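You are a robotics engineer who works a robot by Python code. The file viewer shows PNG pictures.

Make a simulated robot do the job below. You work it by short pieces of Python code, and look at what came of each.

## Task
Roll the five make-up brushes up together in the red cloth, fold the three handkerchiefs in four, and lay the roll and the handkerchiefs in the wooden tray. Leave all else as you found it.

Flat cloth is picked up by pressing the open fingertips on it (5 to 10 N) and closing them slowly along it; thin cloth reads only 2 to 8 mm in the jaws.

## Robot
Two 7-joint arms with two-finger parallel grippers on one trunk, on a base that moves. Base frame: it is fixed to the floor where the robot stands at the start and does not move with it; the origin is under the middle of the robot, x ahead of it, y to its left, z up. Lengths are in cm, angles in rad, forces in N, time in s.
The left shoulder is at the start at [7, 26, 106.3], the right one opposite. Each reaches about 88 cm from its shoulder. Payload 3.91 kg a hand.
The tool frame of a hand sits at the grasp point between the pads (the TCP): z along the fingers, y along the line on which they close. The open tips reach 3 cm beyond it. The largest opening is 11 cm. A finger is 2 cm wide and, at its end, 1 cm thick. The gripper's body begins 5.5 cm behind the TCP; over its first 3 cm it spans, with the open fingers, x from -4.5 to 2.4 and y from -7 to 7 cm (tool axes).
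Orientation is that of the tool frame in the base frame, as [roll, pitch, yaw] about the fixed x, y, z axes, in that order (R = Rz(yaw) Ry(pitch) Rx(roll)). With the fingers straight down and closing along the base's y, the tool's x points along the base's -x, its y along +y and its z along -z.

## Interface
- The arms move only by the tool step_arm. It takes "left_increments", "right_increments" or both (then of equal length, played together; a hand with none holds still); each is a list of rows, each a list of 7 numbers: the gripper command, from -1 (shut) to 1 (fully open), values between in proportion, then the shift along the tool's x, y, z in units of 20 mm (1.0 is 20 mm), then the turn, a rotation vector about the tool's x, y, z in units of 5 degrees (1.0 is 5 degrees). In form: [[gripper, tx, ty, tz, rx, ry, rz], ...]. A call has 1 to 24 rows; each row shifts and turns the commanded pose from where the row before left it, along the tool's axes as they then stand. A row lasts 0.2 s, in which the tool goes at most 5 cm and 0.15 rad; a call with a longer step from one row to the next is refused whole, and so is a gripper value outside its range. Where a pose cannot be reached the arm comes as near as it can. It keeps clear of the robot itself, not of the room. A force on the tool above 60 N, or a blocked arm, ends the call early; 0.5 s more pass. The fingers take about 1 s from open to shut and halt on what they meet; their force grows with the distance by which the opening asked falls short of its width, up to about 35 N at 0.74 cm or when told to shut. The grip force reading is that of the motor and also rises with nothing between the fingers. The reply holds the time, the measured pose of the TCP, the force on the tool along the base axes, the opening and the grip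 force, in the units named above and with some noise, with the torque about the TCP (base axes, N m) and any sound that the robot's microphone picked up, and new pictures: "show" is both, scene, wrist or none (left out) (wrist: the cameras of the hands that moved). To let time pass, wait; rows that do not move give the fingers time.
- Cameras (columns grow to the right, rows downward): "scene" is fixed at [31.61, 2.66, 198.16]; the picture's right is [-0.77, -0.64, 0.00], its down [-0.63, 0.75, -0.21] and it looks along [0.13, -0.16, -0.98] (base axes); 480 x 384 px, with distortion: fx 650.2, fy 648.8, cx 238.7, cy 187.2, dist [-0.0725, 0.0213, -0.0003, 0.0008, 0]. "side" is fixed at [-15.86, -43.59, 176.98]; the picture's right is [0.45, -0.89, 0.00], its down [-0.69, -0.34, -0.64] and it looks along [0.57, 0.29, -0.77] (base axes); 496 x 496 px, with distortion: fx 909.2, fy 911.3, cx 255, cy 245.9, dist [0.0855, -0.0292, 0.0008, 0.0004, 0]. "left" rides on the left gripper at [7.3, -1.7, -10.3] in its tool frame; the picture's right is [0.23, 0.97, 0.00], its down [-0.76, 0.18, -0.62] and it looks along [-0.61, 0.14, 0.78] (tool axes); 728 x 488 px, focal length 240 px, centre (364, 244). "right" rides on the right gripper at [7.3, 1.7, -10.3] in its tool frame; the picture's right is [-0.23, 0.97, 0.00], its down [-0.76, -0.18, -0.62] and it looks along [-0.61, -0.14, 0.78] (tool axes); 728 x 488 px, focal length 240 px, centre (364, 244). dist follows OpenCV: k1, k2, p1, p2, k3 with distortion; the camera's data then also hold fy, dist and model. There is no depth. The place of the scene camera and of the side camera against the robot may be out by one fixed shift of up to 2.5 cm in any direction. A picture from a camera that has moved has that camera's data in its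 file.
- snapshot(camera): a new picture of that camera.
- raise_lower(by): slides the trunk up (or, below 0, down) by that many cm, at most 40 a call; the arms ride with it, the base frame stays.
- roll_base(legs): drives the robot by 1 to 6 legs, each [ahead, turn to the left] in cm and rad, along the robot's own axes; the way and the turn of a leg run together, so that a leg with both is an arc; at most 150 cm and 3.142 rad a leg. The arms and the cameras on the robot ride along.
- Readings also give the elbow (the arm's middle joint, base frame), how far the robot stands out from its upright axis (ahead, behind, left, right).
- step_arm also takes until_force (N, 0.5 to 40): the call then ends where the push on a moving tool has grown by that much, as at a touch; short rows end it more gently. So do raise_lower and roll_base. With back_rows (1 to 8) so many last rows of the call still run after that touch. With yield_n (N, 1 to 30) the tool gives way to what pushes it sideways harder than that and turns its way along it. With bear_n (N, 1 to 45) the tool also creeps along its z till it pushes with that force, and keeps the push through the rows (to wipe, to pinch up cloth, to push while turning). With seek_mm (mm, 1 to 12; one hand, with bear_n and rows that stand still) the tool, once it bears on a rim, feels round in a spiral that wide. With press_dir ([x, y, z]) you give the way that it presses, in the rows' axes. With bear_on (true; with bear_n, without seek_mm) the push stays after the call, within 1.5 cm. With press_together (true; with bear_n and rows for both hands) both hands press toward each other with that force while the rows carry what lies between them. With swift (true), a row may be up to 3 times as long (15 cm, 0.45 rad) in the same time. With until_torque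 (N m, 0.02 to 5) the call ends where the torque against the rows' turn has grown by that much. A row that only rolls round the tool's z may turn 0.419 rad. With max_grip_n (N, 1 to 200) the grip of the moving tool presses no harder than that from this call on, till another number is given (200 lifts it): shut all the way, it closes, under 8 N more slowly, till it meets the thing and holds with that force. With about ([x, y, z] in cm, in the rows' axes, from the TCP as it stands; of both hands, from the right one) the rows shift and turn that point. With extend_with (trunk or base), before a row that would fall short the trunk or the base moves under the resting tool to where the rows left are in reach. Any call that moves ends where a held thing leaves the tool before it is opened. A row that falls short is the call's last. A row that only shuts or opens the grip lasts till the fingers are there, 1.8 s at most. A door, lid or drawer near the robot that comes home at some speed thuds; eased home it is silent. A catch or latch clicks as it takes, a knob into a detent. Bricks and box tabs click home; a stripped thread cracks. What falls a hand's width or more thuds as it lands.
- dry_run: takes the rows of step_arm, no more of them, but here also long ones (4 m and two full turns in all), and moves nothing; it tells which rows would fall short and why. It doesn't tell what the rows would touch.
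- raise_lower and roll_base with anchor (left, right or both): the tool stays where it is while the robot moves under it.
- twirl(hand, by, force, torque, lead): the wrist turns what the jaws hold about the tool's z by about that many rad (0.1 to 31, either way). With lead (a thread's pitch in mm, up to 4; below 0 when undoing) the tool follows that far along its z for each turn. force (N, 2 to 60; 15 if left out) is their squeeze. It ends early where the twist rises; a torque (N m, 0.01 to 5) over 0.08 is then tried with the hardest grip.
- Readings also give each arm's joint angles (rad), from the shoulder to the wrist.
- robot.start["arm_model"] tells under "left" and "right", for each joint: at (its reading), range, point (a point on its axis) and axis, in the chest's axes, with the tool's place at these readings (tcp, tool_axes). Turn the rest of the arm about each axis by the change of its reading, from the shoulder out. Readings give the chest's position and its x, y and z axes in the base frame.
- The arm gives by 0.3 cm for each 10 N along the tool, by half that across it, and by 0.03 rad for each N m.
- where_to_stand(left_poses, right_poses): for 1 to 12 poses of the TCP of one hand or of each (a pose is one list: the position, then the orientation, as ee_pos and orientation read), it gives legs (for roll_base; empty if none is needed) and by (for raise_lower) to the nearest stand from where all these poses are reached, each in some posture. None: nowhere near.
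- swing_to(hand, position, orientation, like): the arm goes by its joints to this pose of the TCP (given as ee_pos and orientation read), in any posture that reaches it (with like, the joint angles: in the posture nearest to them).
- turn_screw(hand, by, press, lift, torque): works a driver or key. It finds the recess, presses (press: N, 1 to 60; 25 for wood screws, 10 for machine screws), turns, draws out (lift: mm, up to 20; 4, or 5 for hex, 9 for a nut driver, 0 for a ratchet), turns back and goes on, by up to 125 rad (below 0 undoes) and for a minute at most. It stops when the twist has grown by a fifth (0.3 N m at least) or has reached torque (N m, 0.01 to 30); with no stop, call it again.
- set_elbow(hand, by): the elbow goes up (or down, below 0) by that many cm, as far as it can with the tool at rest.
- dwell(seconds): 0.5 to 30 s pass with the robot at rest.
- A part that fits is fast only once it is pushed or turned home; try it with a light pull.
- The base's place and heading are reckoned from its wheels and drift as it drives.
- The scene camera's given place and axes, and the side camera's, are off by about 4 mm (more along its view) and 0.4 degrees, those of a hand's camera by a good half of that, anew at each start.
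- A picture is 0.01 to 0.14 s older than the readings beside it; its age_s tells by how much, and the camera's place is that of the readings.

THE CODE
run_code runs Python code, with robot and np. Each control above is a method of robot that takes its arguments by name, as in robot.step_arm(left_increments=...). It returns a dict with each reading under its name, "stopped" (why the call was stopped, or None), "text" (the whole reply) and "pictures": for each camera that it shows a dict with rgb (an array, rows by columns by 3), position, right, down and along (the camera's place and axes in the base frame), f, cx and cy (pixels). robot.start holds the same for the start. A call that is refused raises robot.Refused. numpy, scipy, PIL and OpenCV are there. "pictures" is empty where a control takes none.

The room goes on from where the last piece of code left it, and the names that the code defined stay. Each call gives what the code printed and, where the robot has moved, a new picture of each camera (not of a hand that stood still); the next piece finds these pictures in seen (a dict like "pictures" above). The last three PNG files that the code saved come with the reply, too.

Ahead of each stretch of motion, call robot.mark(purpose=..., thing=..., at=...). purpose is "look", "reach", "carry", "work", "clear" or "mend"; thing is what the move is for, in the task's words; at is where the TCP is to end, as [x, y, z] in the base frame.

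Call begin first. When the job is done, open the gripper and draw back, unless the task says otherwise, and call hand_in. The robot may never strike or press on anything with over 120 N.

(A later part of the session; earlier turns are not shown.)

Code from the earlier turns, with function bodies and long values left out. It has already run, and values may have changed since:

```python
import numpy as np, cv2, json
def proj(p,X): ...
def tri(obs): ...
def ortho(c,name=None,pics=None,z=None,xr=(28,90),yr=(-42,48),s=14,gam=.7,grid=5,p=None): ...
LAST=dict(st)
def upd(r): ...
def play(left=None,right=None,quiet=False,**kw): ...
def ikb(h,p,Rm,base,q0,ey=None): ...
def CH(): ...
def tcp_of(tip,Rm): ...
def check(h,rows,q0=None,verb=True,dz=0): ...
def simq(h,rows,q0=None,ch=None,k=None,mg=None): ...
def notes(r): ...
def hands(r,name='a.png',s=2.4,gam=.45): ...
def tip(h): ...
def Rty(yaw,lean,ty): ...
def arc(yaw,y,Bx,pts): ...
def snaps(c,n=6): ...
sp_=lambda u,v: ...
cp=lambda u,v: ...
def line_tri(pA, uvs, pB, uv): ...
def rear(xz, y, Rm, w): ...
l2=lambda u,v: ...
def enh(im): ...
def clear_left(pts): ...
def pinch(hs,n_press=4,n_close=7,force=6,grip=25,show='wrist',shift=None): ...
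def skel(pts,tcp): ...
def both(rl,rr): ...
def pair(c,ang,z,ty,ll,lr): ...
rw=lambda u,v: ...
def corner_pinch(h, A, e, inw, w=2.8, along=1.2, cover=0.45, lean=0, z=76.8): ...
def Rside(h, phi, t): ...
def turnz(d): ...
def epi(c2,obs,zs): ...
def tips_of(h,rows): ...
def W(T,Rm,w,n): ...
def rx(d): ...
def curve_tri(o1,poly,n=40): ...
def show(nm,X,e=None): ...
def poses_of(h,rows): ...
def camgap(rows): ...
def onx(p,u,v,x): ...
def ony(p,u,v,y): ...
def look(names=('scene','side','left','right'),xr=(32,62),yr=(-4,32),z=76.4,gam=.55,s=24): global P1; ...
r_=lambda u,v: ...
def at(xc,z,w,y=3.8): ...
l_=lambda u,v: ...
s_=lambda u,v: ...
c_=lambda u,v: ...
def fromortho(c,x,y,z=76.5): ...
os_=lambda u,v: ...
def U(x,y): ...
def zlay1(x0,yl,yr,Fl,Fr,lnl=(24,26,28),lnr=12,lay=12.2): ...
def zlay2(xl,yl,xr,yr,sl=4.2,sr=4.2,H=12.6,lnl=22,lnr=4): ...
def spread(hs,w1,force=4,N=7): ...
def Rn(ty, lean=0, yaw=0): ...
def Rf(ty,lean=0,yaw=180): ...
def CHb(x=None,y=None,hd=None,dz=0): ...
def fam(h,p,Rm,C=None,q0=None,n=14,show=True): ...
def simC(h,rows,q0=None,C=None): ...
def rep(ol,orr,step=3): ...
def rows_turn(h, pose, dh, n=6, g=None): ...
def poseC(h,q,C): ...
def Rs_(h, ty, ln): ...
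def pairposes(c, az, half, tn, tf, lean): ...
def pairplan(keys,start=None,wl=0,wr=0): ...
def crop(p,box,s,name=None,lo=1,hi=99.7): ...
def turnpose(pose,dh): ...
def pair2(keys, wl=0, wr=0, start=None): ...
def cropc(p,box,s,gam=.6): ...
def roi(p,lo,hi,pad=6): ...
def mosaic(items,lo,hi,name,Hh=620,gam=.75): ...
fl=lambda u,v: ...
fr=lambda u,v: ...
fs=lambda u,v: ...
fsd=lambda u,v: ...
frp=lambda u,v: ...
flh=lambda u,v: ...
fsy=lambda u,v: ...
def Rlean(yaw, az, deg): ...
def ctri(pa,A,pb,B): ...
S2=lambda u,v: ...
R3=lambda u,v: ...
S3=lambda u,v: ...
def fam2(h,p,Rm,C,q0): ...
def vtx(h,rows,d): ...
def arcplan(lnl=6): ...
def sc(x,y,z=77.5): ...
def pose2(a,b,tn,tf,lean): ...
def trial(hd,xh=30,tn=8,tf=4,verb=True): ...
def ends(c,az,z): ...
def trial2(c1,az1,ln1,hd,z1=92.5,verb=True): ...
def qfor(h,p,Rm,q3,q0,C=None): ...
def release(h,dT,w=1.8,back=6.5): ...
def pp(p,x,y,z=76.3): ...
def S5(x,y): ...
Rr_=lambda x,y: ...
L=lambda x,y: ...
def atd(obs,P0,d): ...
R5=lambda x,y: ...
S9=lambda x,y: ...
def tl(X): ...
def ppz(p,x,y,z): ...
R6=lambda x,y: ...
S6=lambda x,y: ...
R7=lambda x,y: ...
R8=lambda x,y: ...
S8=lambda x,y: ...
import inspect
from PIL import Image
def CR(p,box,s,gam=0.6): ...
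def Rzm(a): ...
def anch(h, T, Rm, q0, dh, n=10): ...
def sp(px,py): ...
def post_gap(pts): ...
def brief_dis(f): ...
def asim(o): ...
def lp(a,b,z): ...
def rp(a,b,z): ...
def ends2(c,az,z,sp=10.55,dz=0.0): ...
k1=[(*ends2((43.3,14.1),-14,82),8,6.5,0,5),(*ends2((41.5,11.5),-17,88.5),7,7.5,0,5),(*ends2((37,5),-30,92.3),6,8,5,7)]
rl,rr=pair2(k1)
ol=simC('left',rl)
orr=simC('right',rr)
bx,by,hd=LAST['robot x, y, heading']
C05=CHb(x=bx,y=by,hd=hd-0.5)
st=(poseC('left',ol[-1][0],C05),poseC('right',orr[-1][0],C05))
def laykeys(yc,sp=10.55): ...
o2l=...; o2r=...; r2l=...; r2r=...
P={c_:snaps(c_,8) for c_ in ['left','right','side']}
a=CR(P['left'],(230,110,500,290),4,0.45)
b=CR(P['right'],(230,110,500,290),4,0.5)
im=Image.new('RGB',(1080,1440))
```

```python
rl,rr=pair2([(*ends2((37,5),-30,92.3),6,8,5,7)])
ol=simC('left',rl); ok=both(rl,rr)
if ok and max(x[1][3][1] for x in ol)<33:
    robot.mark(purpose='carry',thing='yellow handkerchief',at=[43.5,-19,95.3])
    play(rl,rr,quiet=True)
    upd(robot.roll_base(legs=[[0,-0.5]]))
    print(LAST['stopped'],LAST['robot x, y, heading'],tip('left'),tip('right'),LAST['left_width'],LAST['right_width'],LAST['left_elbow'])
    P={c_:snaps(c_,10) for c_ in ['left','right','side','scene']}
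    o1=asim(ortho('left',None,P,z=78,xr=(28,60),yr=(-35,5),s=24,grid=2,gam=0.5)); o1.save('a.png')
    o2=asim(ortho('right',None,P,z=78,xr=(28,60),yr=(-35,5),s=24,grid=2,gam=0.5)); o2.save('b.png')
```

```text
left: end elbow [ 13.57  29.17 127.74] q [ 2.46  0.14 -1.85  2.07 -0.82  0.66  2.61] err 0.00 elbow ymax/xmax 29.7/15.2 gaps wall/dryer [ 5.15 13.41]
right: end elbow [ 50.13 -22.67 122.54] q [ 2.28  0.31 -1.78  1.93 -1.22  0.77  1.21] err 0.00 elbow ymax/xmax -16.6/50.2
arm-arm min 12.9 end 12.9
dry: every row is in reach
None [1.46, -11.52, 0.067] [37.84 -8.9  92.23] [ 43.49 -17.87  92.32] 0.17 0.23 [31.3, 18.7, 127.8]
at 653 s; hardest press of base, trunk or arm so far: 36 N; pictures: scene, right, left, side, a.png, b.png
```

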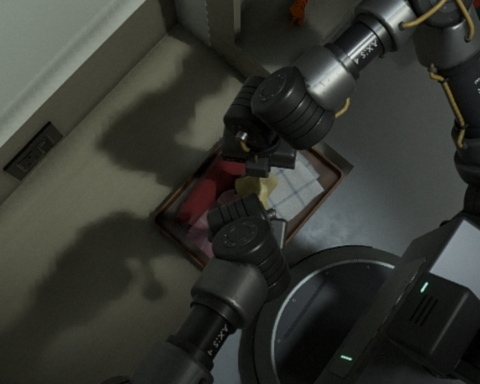

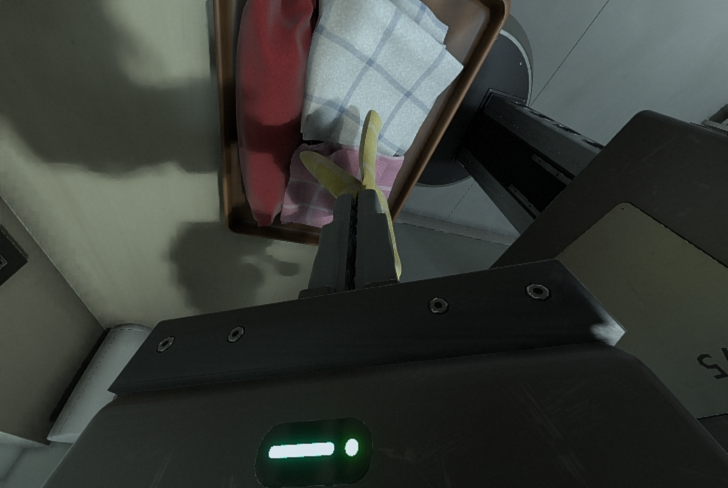

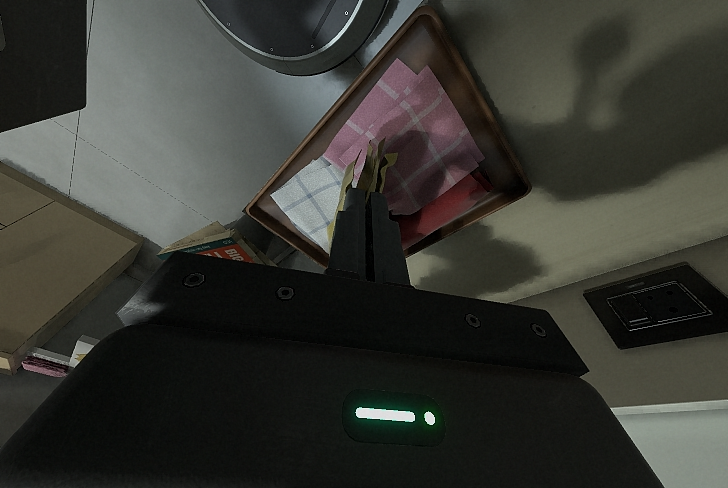

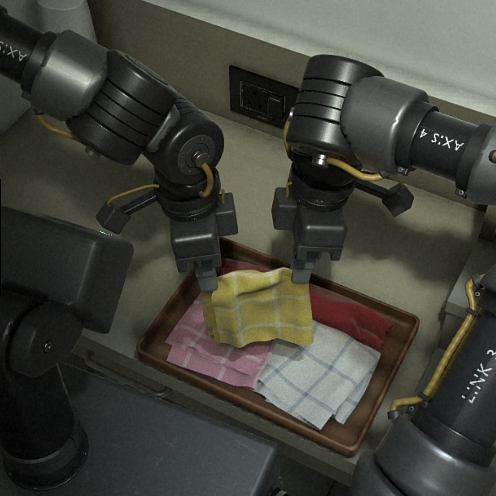

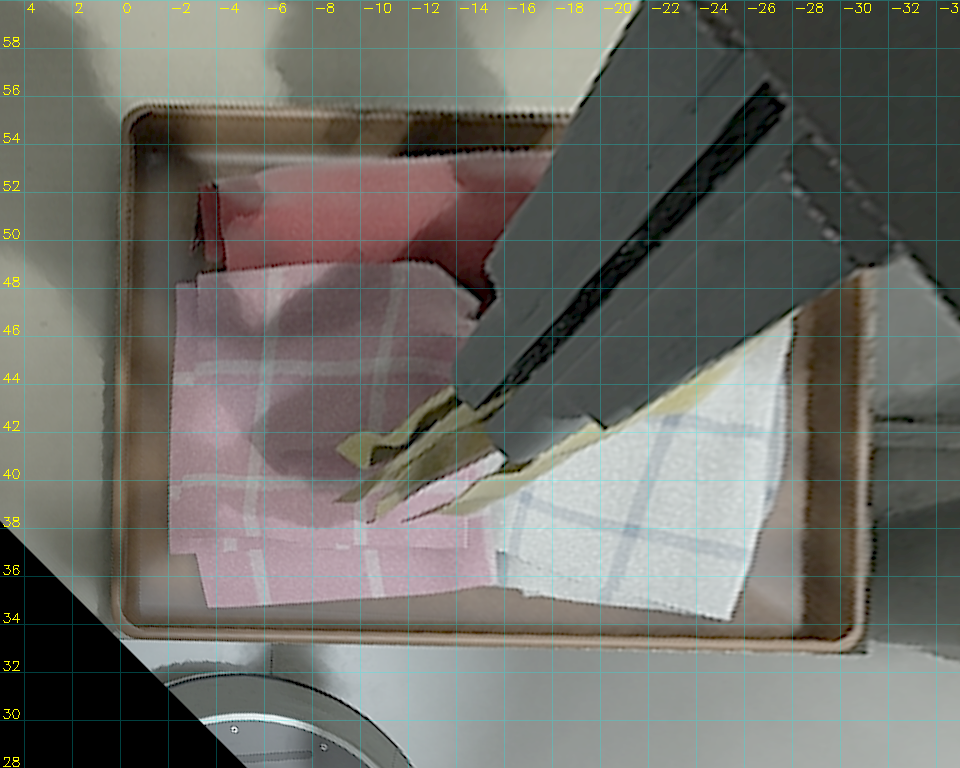

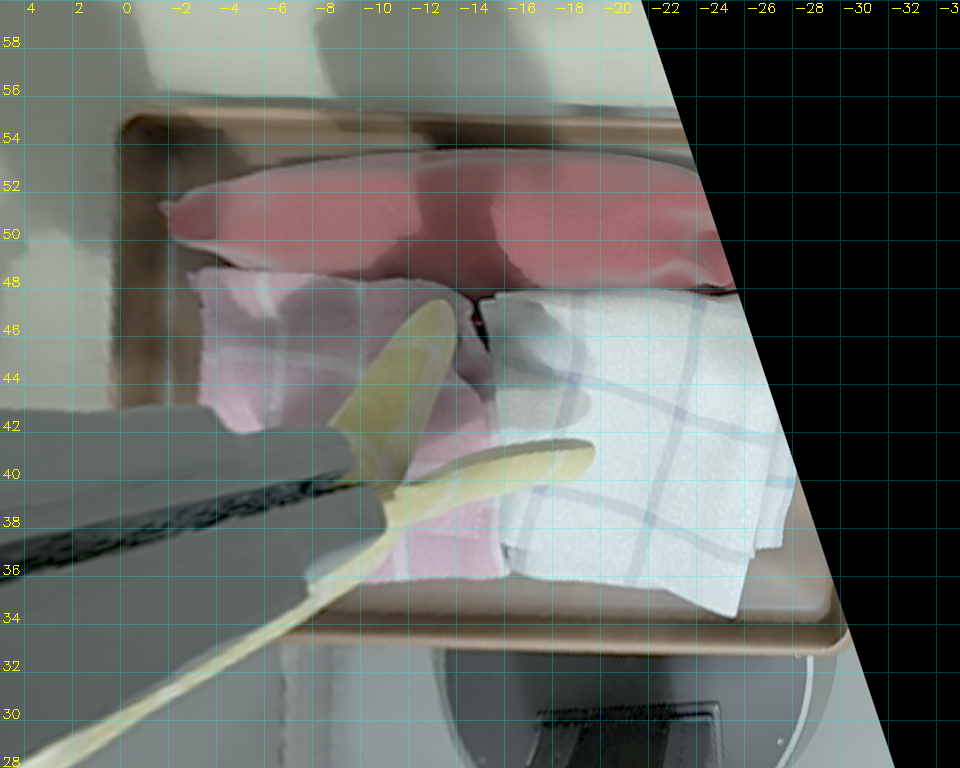

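```python
yc=-16.5
K=laykeys(yc)
K[0]=(*ends2((35.3,-15),-76,92.2),8,6,13,5)
rl,rr=pair2(K)
ol=check('left',rl,verb=False); orr=check('right',rr,verb=False)
cl=min(clear_left(x[1])[1] for x in ol); pg=min(post_gap(x[1]) for x in orr); print(len(rl),cl,pg)
ok=both(rl[:24],rr[:24]); camgap(rl)
pl=poses_of('left',rl);pr=poses_of('right',rr)
print([round(float(np.linalg.norm((a[0]+a[1][:,2]*3)-(b[0]+b[1][:,2]*3))),1) for a,b in zip(pl,pr)])
if ok and cl>2 and pg>2:
    robot.mark(purpose='carry',thing='yellow handkerchief',at=[47,-21.8,83])
    play(rl[:13],rr[:13])
    P={c_:snaps(c_,8) for c_ in ['left','right','side']}
    a=CR(P['left'],(230,90,500,290),4,0.45); b=CR(P['right'],(230,90,500,290),4,0.5)
    im=Image.new('RGB',(1080,1600)); im.paste(a,(0,0)); im.paste(b,(0,800)); im.save('a.png')
```

```text
33 6.028102639912285 6.090865913119337
left: end elbow [ 39.58  14.64 118.32] q [ 2.15  0.01 -2.09  1.67 -0.68  1.02  1.87] err 0.00 elbow ymax/xmax 20.4/39.6 gaps wall/dryer [14.46  6.03]
right: end elbow [ 43.73 -47.09 114.2 ] q [ 2.03  0.4  -1.86  1.91 -1.21  0.89  1.65] err 0.00 elbow ymax/xmax -44.2/43.7
arm-arm min 12.9 end 13.0
dry: every row is in reach
left camera: gap to dryer 31.1, ymax -0.8, zmin 91.4
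[10.6, 10.5, 10.5, 10.5, 10.6, 10.6, 10.5, 10.5, 10.5, 10.6, 10.6, 10.6, 10.6, 10.6, 10.6, 10.6, 10.6, 10.6, 10.6, 10.6, 10.6, 10.6, 10.6, 10.6, 10.6, 10.6, 10.6, 10.6, 10.6, 10.6, 10.6, 10.6, 10.6]
left pos [ 30.08 -10.83  88.84] F [0.5 0.  0.1] w 0.2 gf 34.9 elb [ 37.6  18.  121.1] q [ 2.21  0.11 -1.82  2.14 -0.64  0.72  2.26]
right pos [ 30.16 -22.1   88.93] F [ 0.   0.4 -1.1] w 0.23 gf 35.0 elb [ 41.8 -50.3 115.8] q [ 2.08  0.49 -1.61  2.41 -0.99  0.76  2.25]
at 656 s; hardest press of base, trunk or arm so far: 36 N; pictures: scene, right, left, side, a.png
```

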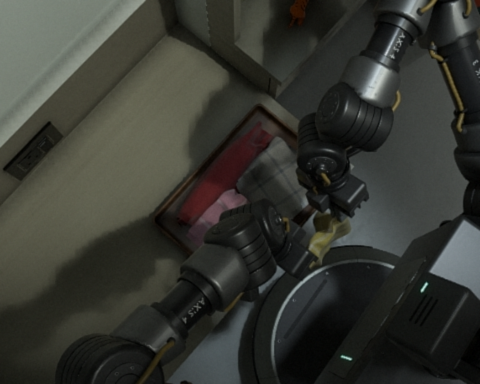

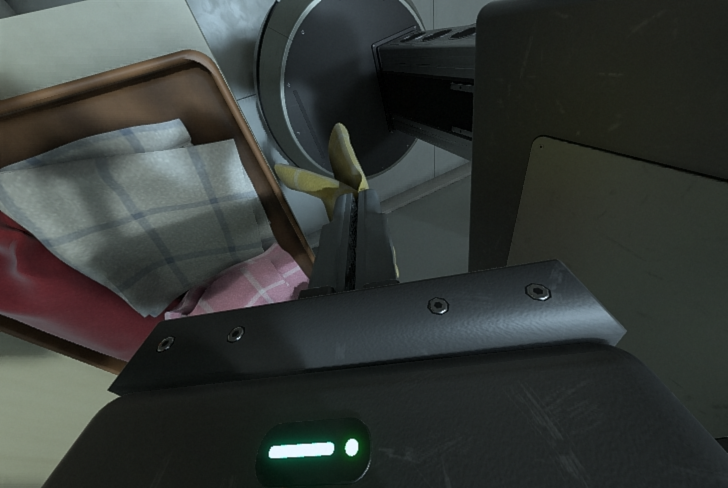

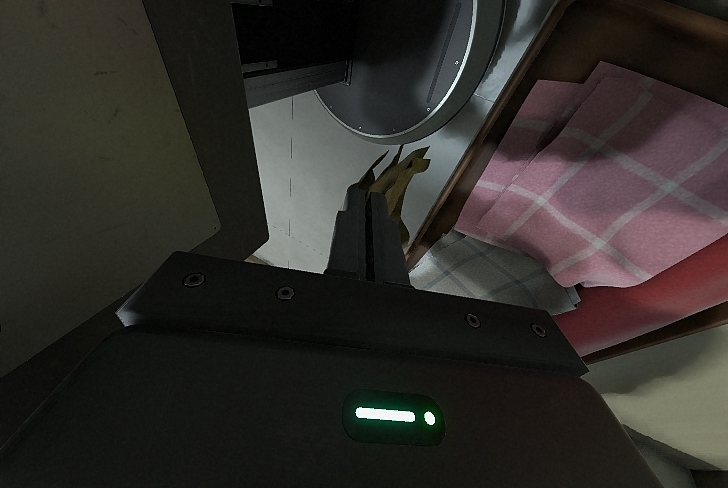

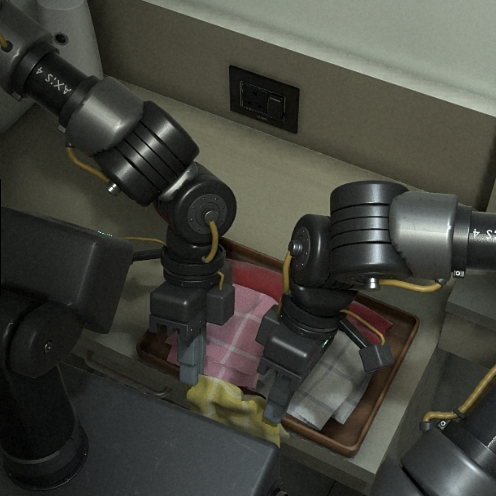

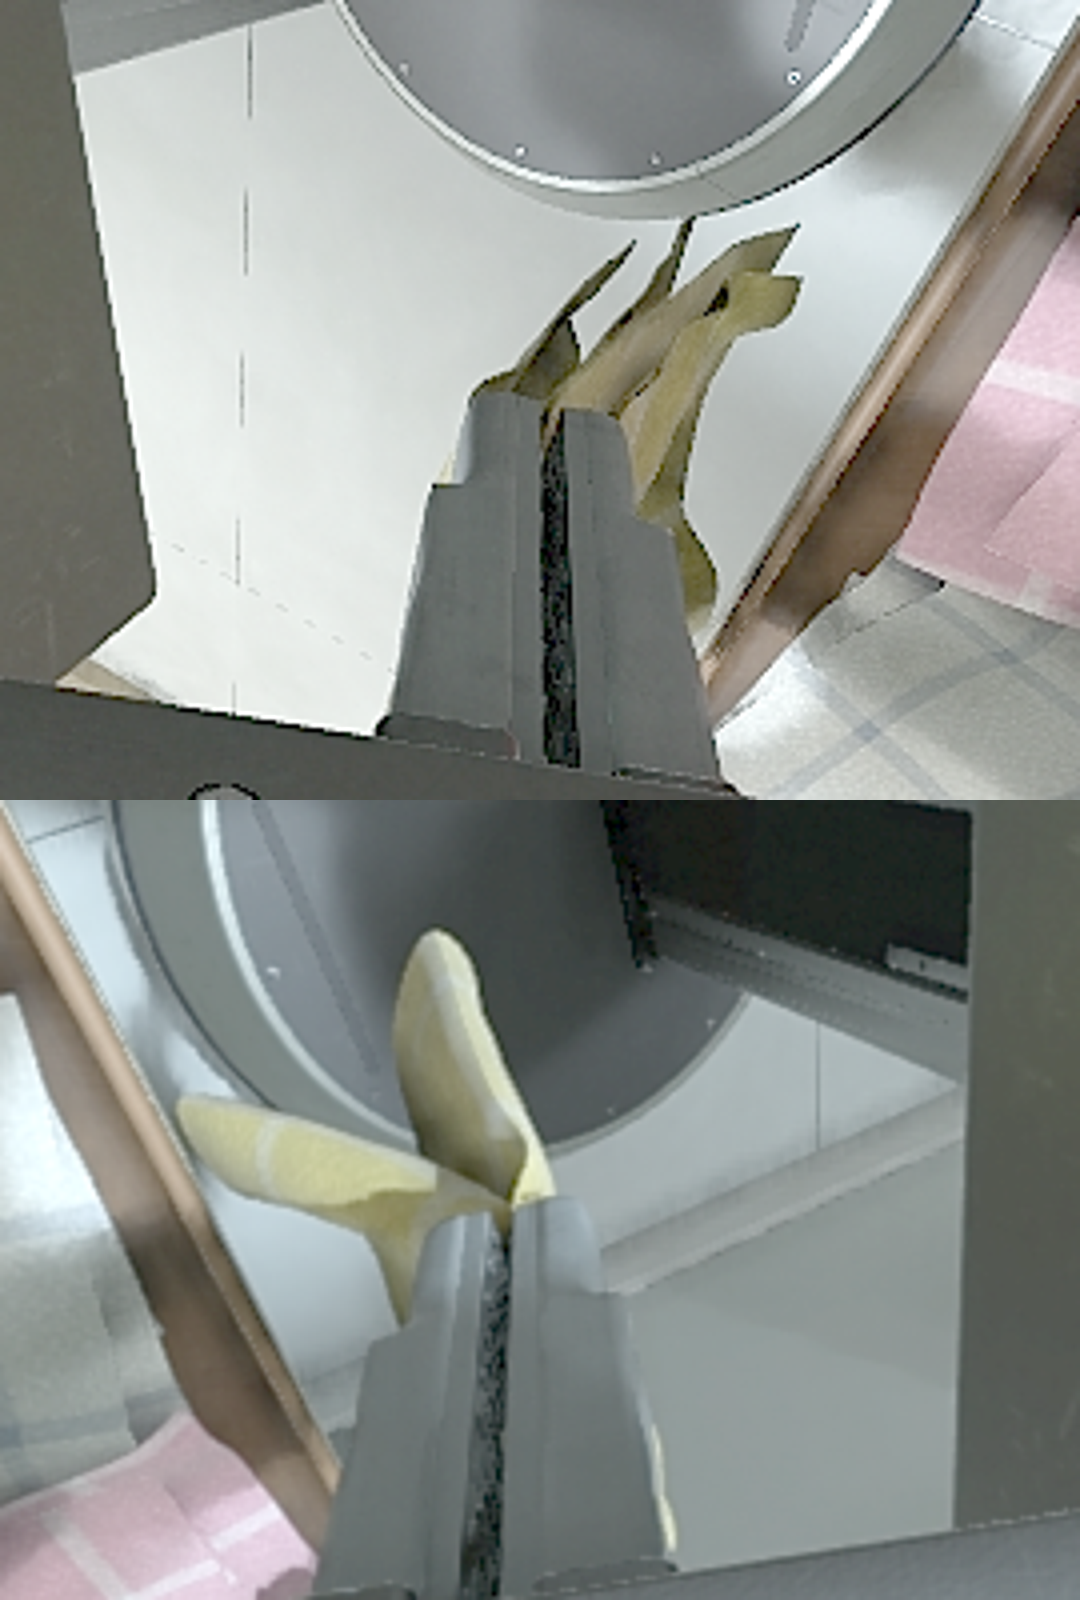

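```python
K=[(*ends2((x,yc),-90,z),9,5,ln,n) for x,z,ln,n in [(31,85.3,25,2),(37,84.9,27,6),(40.4,83.3,30,4),(43.3,81.5,33,4),(44.6,80.4,35,3)]]
rl,rr=pair2(K)
ol=check('left',rl,verb=False); orr=check('right',rr,verb=False)
cl=min(clear_left(x[1])[1] for x in ol); pg=min(post_gap(x[1]) for x in orr); print(len(rl),cl,pg)
ok=both(rl,rr)
if ok and cl>2 and pg>2:
    play(rl,rr)
    P={c_:snaps(c_,10) for c_ in ['left','right','side','scene']}
    a=CR(P['left'],(130,60,500,290),3,0.45); b=CR(P['right'],(230,60,600,290),3,0.5)
    im=Image.new('RGB',(1110,1380)); im.paste(a,(0,0)); im.paste(b,(0,690)); im.save('a.png')
    CR(P['side'],(150,260,400,450),5,0.6).save('b.png')
```

```text
19 5.950734141813457 6.417008325906324
left: end elbow [ 41.41  11.63 114.48] q [ 2.05 -0.08 -2.21  1.44 -0.69  1.16  1.73] err 0.00 elbow ymax/xmax 18.0/41.4 gaps wall/dryer [16.92  5.95]
right: end elbow [ 45.33 -43.57 112.42] q [ 1.98  0.3  -2.03  1.67 -1.21  0.97  1.43] err 0.00 elbow ymax/xmax -43.6/45.3
arm-arm min 12.9 end 12.9
dry: every row is in reach
left pos [ 46.36 -10.67  82.86] F [0.  0.4 0. ] w 0.2 gf 35.1 elb [ 41.4  11.7 114.5] q [ 2.05 -0.07 -2.21  1.45 -0.7   1.16  1.72]
right pos [ 46.25 -22.03  82.77] F [ 0.3  0.5 -1. ] w 0.23 gf 35.1 elb [ 45.4 -43.8 112.1] q [ 1.97  0.31 -2.01  1.68 -1.23  0.96  1.44]
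at 661 s; hardest press of base, trunk or arm so far: 36 N; pictures: scene, right, left, side, a.png, b.png
```

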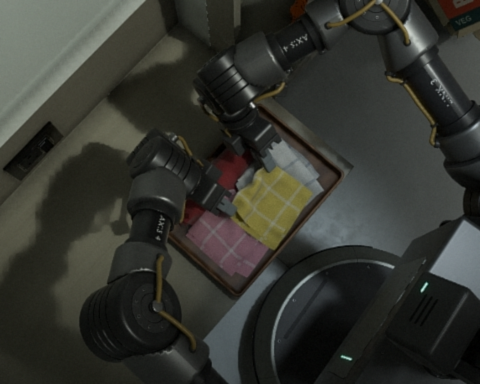

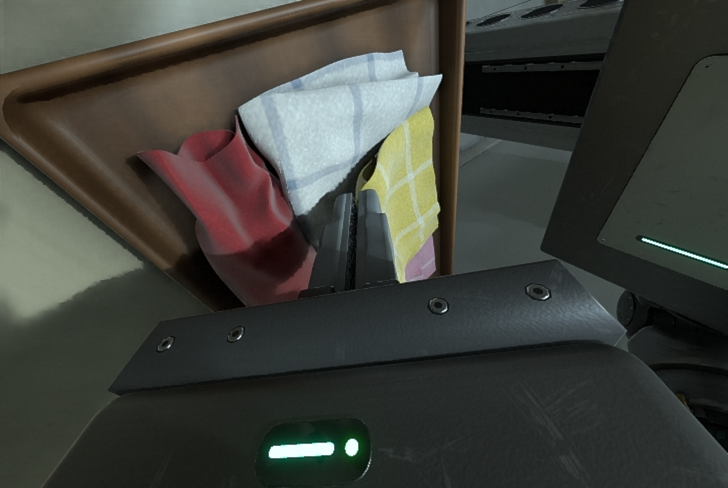

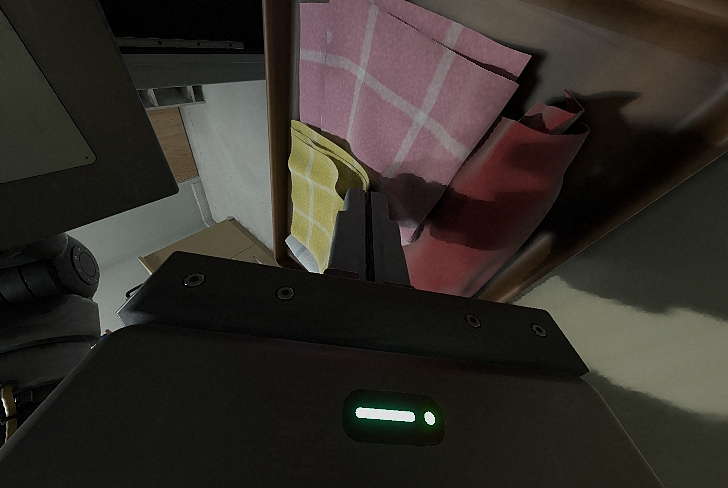

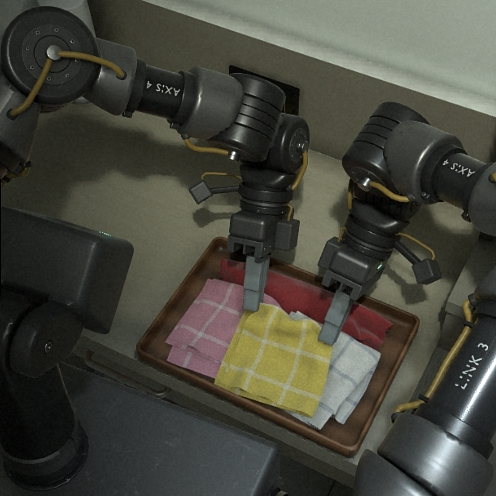

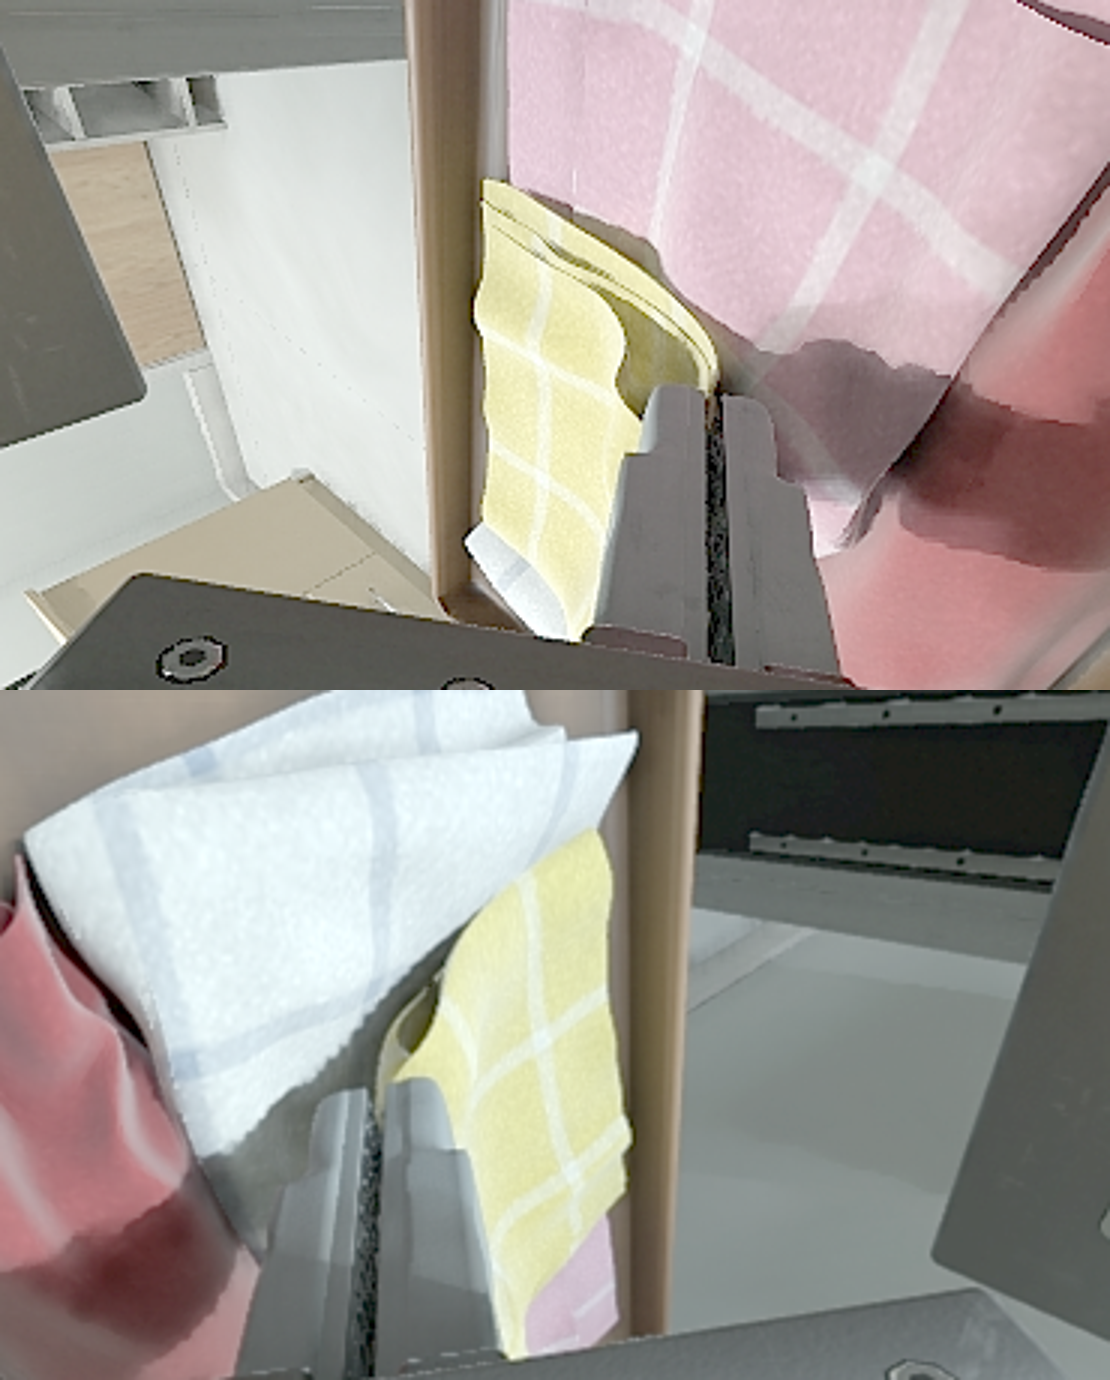

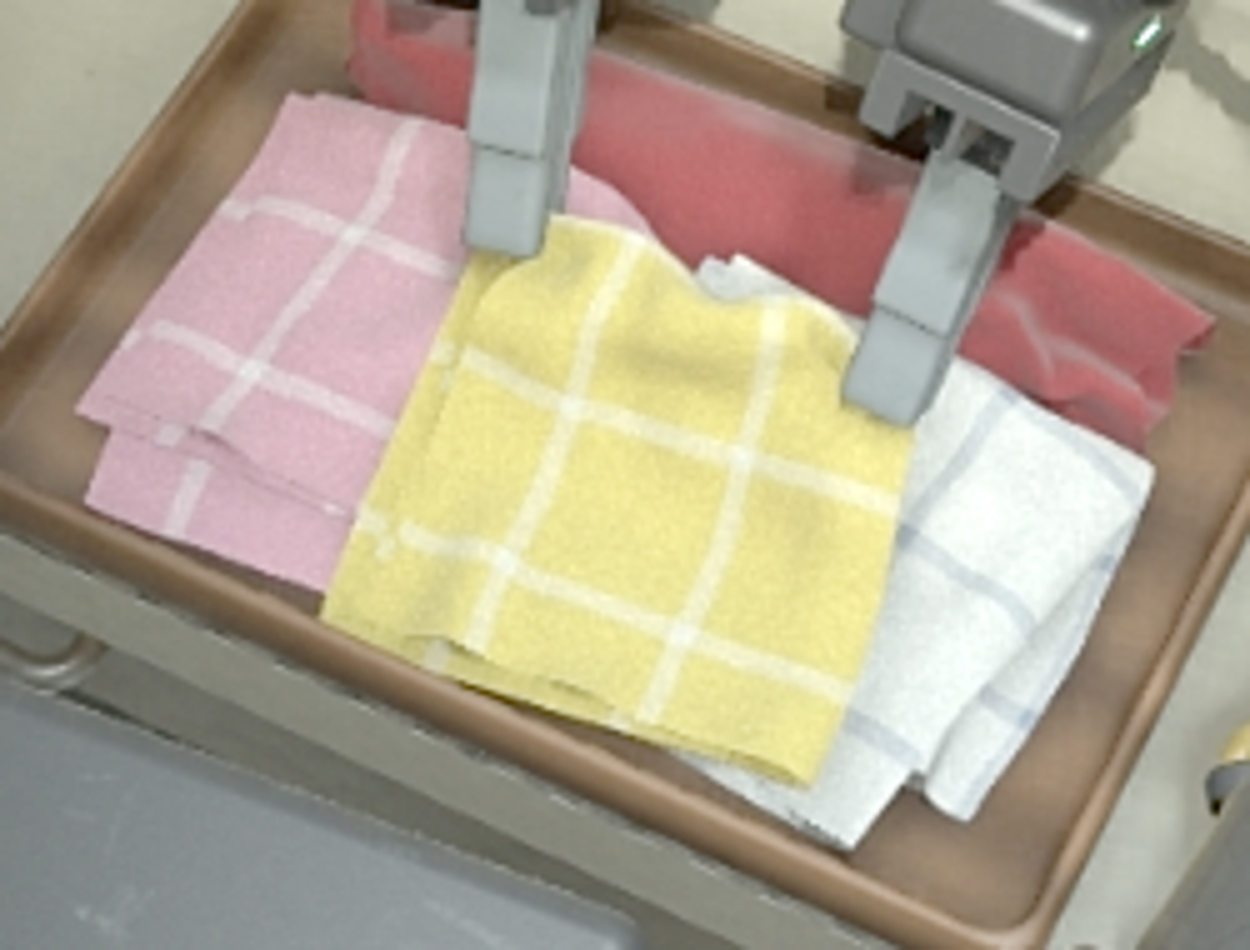

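```python
dT=np.array([0.8,0,-0.1])
rl=release('left',dT); rr=release('right',dT)
ol=check('left',rl,verb=False); orr=check('right',rr,verb=False)
cl=min(clear_left(x[1])[1] for x in ol); pg=min(post_gap(x[1]) for x in orr); print(len(rl),cl,pg)
ok=both(rl,rr)
if ok and cl>2 and pg>1.5:
    robot.mark(purpose='clear',thing='yellow handkerchief',at=[50.5,-22.5,88.5])
    play(rl,rr)
    P={c_:snaps(c_,10) for c_ in ['left','right','side','scene']}
    a=CR(P['left'],(200,60,570,290),3,0.45); b=CR(P['right'],(200,60,570,290),3,0.5)
    im=Image.new('RGB',(1110,1380)); im.paste(a,(0,0)); im.paste(b,(0,690)); im.save('a.png')
    CR(P['side'],(150,260,400,450),5,0.6).save('b.png')
```

```text
13 11.699305365950625 4.672779235067305
left: end elbow [ 39.78   8.97 117.04] q [ 2.14 -0.15 -2.32  1.22 -0.77  1.42  1.56] err 0.00 elbow ymax/xmax 11.7/41.5 gaps wall/dryer [21.65 11.7 ]
right: end elbow [ 43.21 -38.81 118.  ] q [ 2.15  0.16 -2.26  1.45 -1.24  1.24  1.19] err 0.00 elbow ymax/xmax -38.8/45.4
arm-arm min 13.0 end 14.5
dry: every row is in reach
left pos [50.66 -9.72 89.11] F [ 0.2  0.2 -0.2] w 2.18 gf 0.1 elb [ 39.7   9.1 117.3] q [ 2.15 -0.15 -2.34  1.23 -0.69  1.42  1.62]
right pos [ 50.69 -22.63  89.02] F [ 0.1  0.3 -1.2] w 2.15 gf 0.2 elb [ 43.2 -38.5 118.1] q [ 2.15  0.15 -2.29  1.44 -1.24  1.26  1.18]
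at 665 s; hardest press of base, trunk or arm so far: 36 N; pictures: scene, right, left, side, a.png, b.png
```

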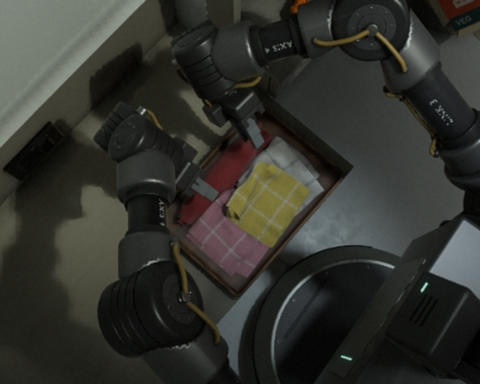

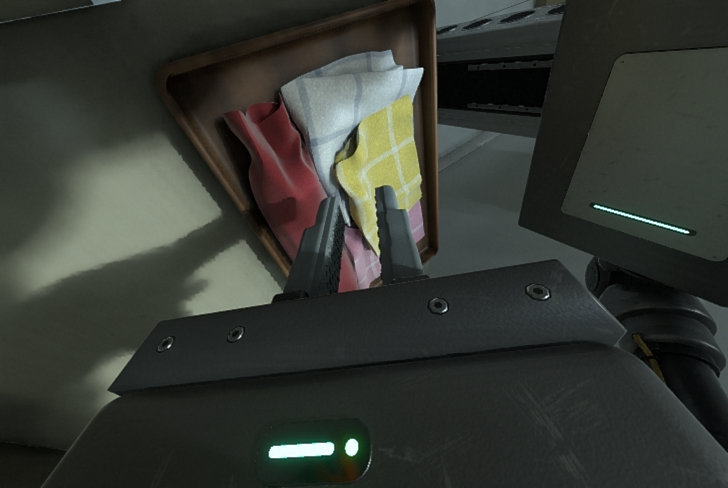

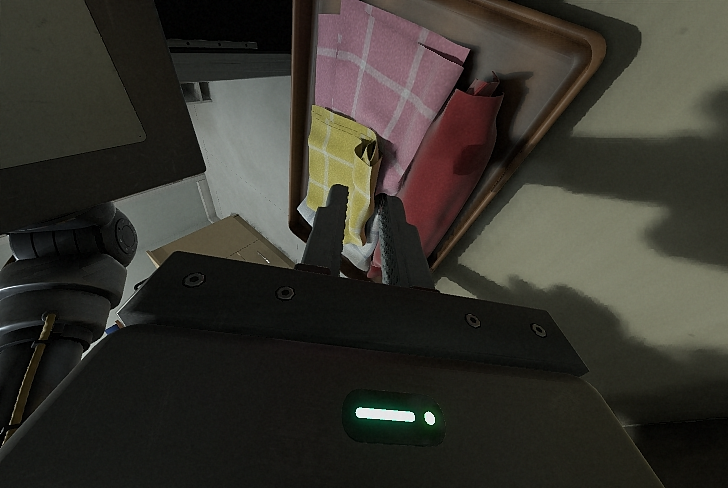

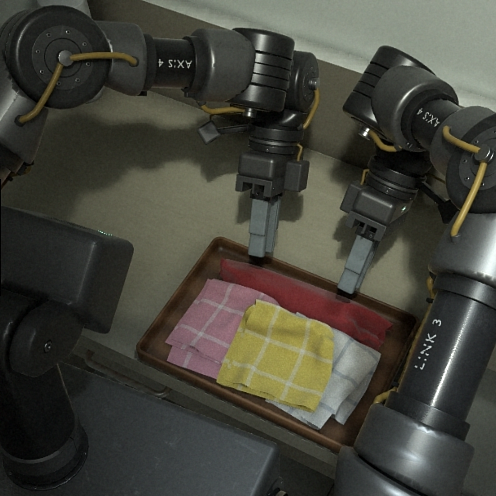

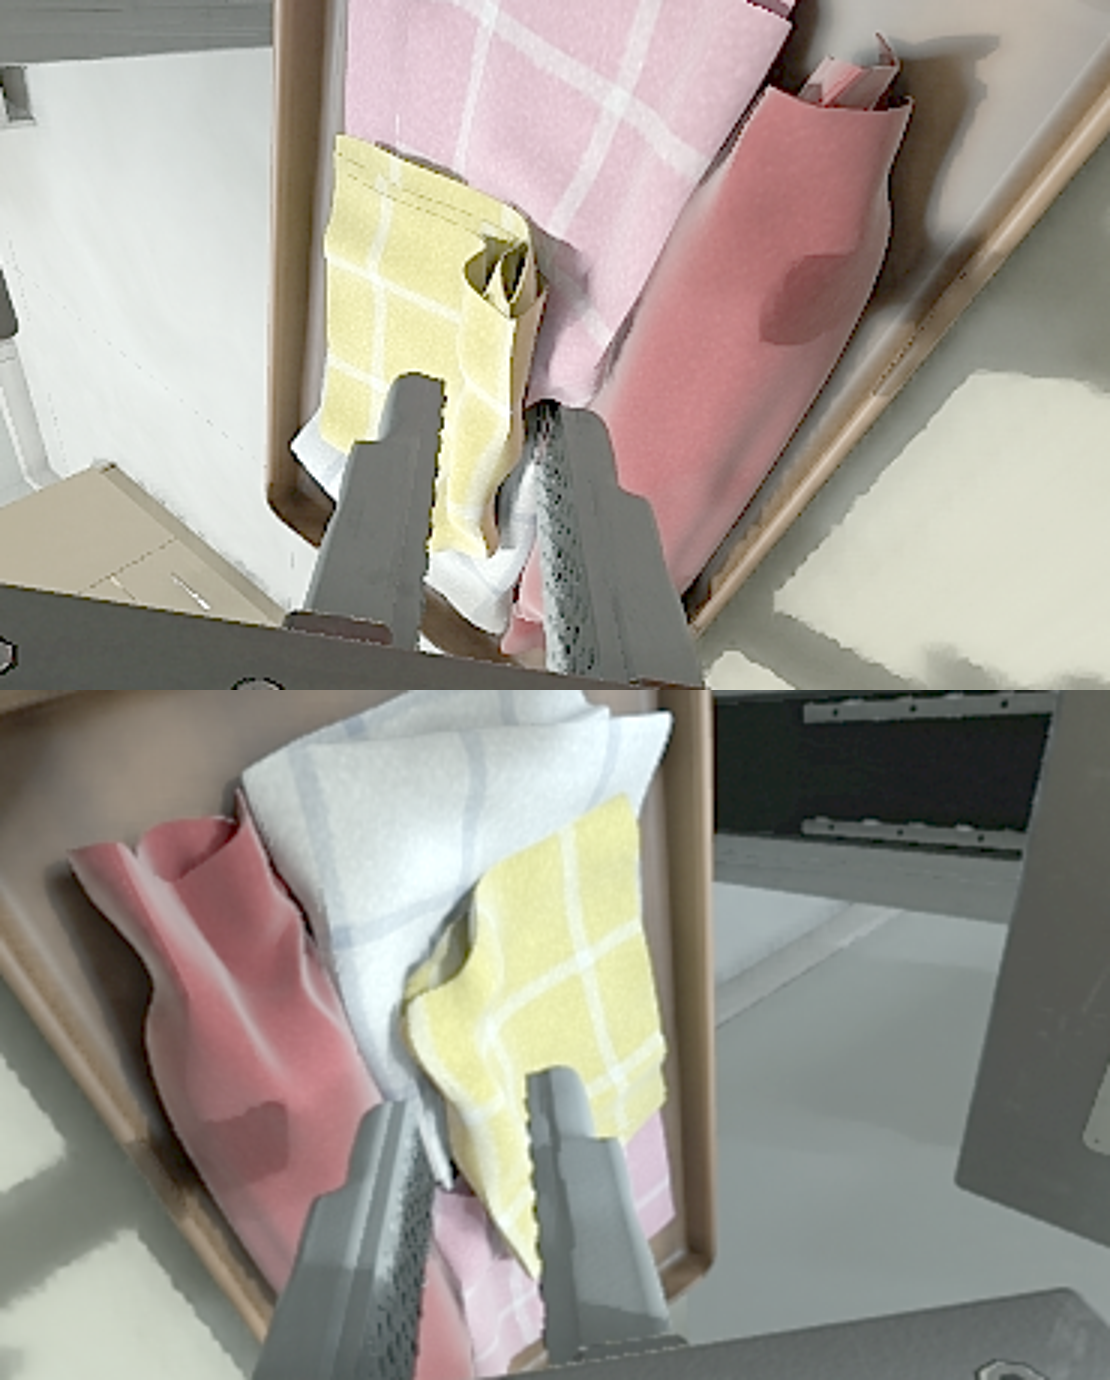

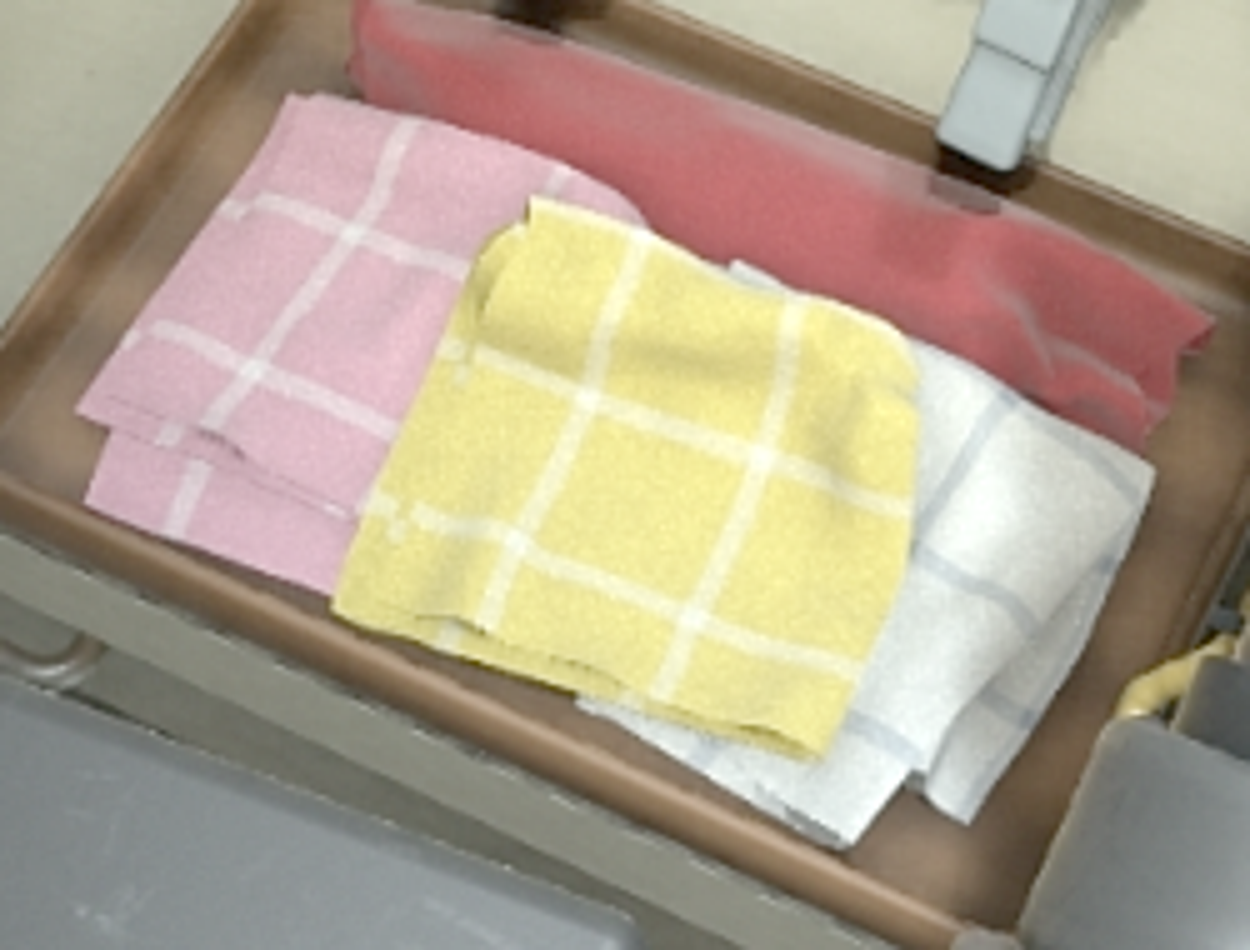

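```python
L_,R_,S=P['left'],P['right'],P['side']
print('bias',np.round(proj(S,tip('right')),1),np.round(proj(S,tip('left')),1))
print('L top',tri([(L_,371,166),(S,256.2-2.5,299.4+1.1)]))
print('R top',tri([(R_,336.7,163.3),(S,332-2.5,329+1.1)]))
print('L top LR',tri([(L_,371,166),(R_,200+540/3,60+(1275-690)/3)]))
print('R top LR',tri([(L_,200+487/3,60+556/3),(R_,336.7,163.3)]))
print('near L corner',tri([(L_,200+338/3,60+134/3),(S,150+335/5-2.5,260+610/5+1.1)]))
print('near R corner',tri([(R_,200+625/3,60+(793-690)/3),(S,150+820/5-2.5,260+758/5+1.1)]))
print('cross L',tri([(L_,200+460/3,60+318/3),(S,150+590/5-2.5,260+400/5+1.1)]))
print('cross R',tri([(R_,200+490/3,60+(1020-690)/3),(S,150+762/5-2.5,260+462/5+1.1)]))
print('cross nearR',tri([(R_,200+585/3,60+(962-690)/3),(S,150+692/5-2.5,260+615/5+1.1)]))
print('white far L',tri([(R_,200+450/3,60+(1180-690)/3),(S,150+735/5-2.5,260+262/5+1.1)]))
CR(L_,(340,120,400,200),12,0.5).save('a.png'); CR(R_,(320,120,390,220),10,0.6).save('b.png')
```

```text
bias [[336.8 295.9]] [[248.9 260.9]]
L top (array([ 46.49, -11.3 ,  81.53]), [0.76, 0.76])
R top (array([ 47.48, -22.72,  80.91]), [0.34, 0.34])
L top LR (array([ 45.82, -11.03,  80.87]), [0.07, 0.07])
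R top LR (array([ 46.54, -22.18,  78.92]), [0.04, 0.04])
near L corner (array([ 35.69, -11.21,  77.36]), [0.7, 0.7])
near R corner (array([ 37.12, -24.66,  78.45]), [0.07, 0.07])
cross L (array([ 43.13, -14.39,  78.6 ]), [1.03, 1.03])
cross R (array([ 44.02, -20.07,  78.68]), [0.12, 0.12])
cross nearR (array([ 39.48, -20.12,  78.21]), [0.05, 0.05])
white far L (array([ 48.05, -17.24,  80.79]), [0.02, 0.02])
at 665 s; hardest press of base, trunk or arm so far: 36 N; pictures: a.png, b.png
```

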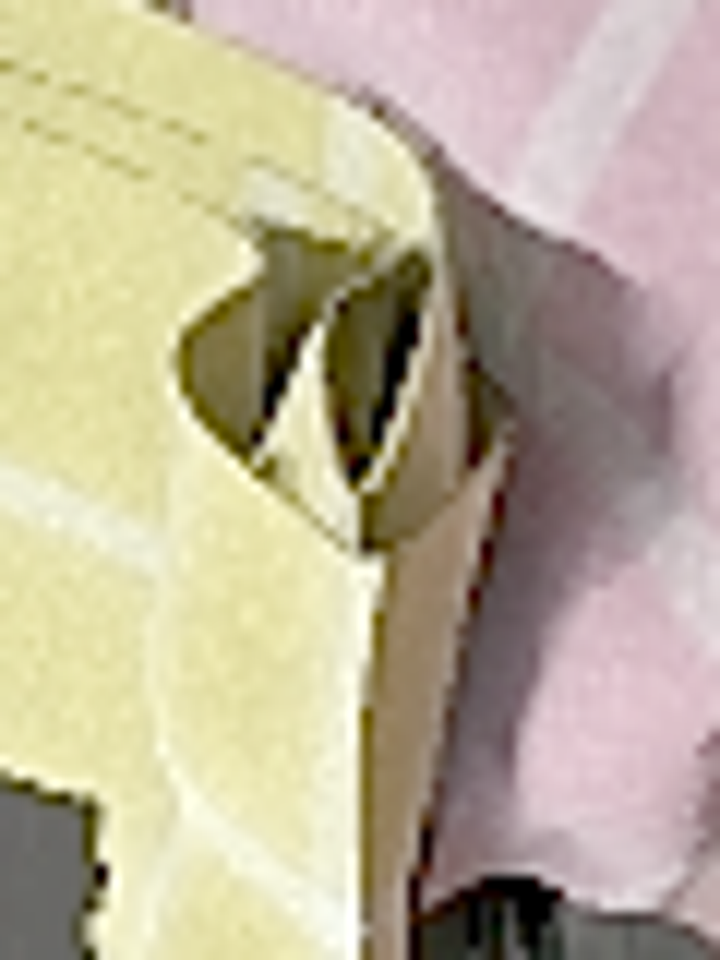

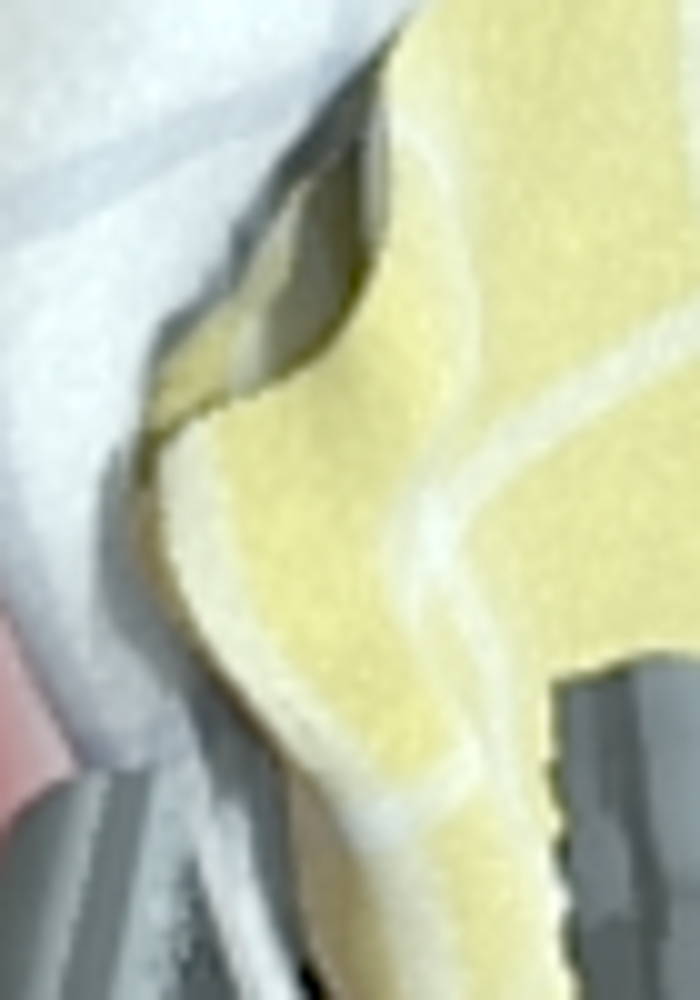

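```python
yc2=-16.8
K1=[(*ends2((45.2,yc2),-90,84.2,sp=11.2),9,5,35,4),(*ends2((42.6,yc2),-90,82.0,sp=10.5),9,5,35,3),(*ends2((42.9,yc2),-90,80.1,sp=10.5),9,5,35,3)]
K2=[(*ends2((45.2,yc2),-90,80.0,sp=10.5),9,5,35,4),(*ends2((47.0,yc2),-90,80.25,sp=10.5),9,5,35,4)]
rl,rr=pair2(K1+K2)
ol=check('left',rl,verb=False); orr=check('right',rr,verb=False)
cl=min(clear_left(x[1])[1] for x in ol); pg=min(post_gap(x[1]) for x in orr); print(len(rl),cl,pg)
ok=both(rl,rr)
if ok and cl>2 and pg>1.5:
    robot.mark(purpose='work',thing='yellow handkerchief, smoothing the folded edge',at=[48.7,-22.3,82.7])
    play(rl[:10],rr[:10],quiet=True)
    play(rl[10:],rr[10:],until_force=5)
    print(LAST['stopped'],tip('left'),tip('right'))
    P={c_:snaps(c_,10) for c_ in ['left','right','side']}
    a=CR(P['left'],(200,60,570,290),3,0.45); b=CR(P['right'],(200,60,570,290),3,0.5)
    im=Image.new('RGB',(1110,1380)); im.paste(a,(0,0)); im.paste(b,(0,690)); im.save('a.png')
    CR(P['side'],(150,260,400,450),5,0.6).save('b.png')
```

```text
18 10.421002394064406 4.586353261627923
left: end elbow [ 41.7    9.69 113.28] q [ 2.02 -0.13 -2.24  1.3  -0.78  1.23  1.61] err 0.00 elbow ymax/xmax 12.9/41.8 gaps wall/dryer [21.24 10.42]
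right: end elbow [ 45.25 -41.67 113.38] q [ 2.01  0.25 -2.15  1.57 -1.17  1.04  1.34] err 0.00 elbow ymax/xmax -39.2/45.2
arm-arm min 12.9 end 13.0
dry: every row is in reach
left pos [ 48.65 -10.98  82.6 ] F [ 0.2  0.2 -0.1] w 0.0 gf 7.1 elb [ 41.6   9.8 113.8] q [ 2.03 -0.13 -2.28  1.32 -0.68  1.24  1.67]
right pos [ 48.68 -22.22  82.62] F [ 0.1  0.5 -0.8] w 0.0 gf 14.4 elb [ 45.5 -41.8 112.9] q [ 2.    0.25 -2.12  1.56 -1.21  1.02  1.33]
None [ 46.94 -11.45  80.18] [ 46.97 -21.96  80.17]
at 670 s; hardest press of base, trunk or arm so far: 36 N; pictures: scene, right, left, side, a.png, b.png
```

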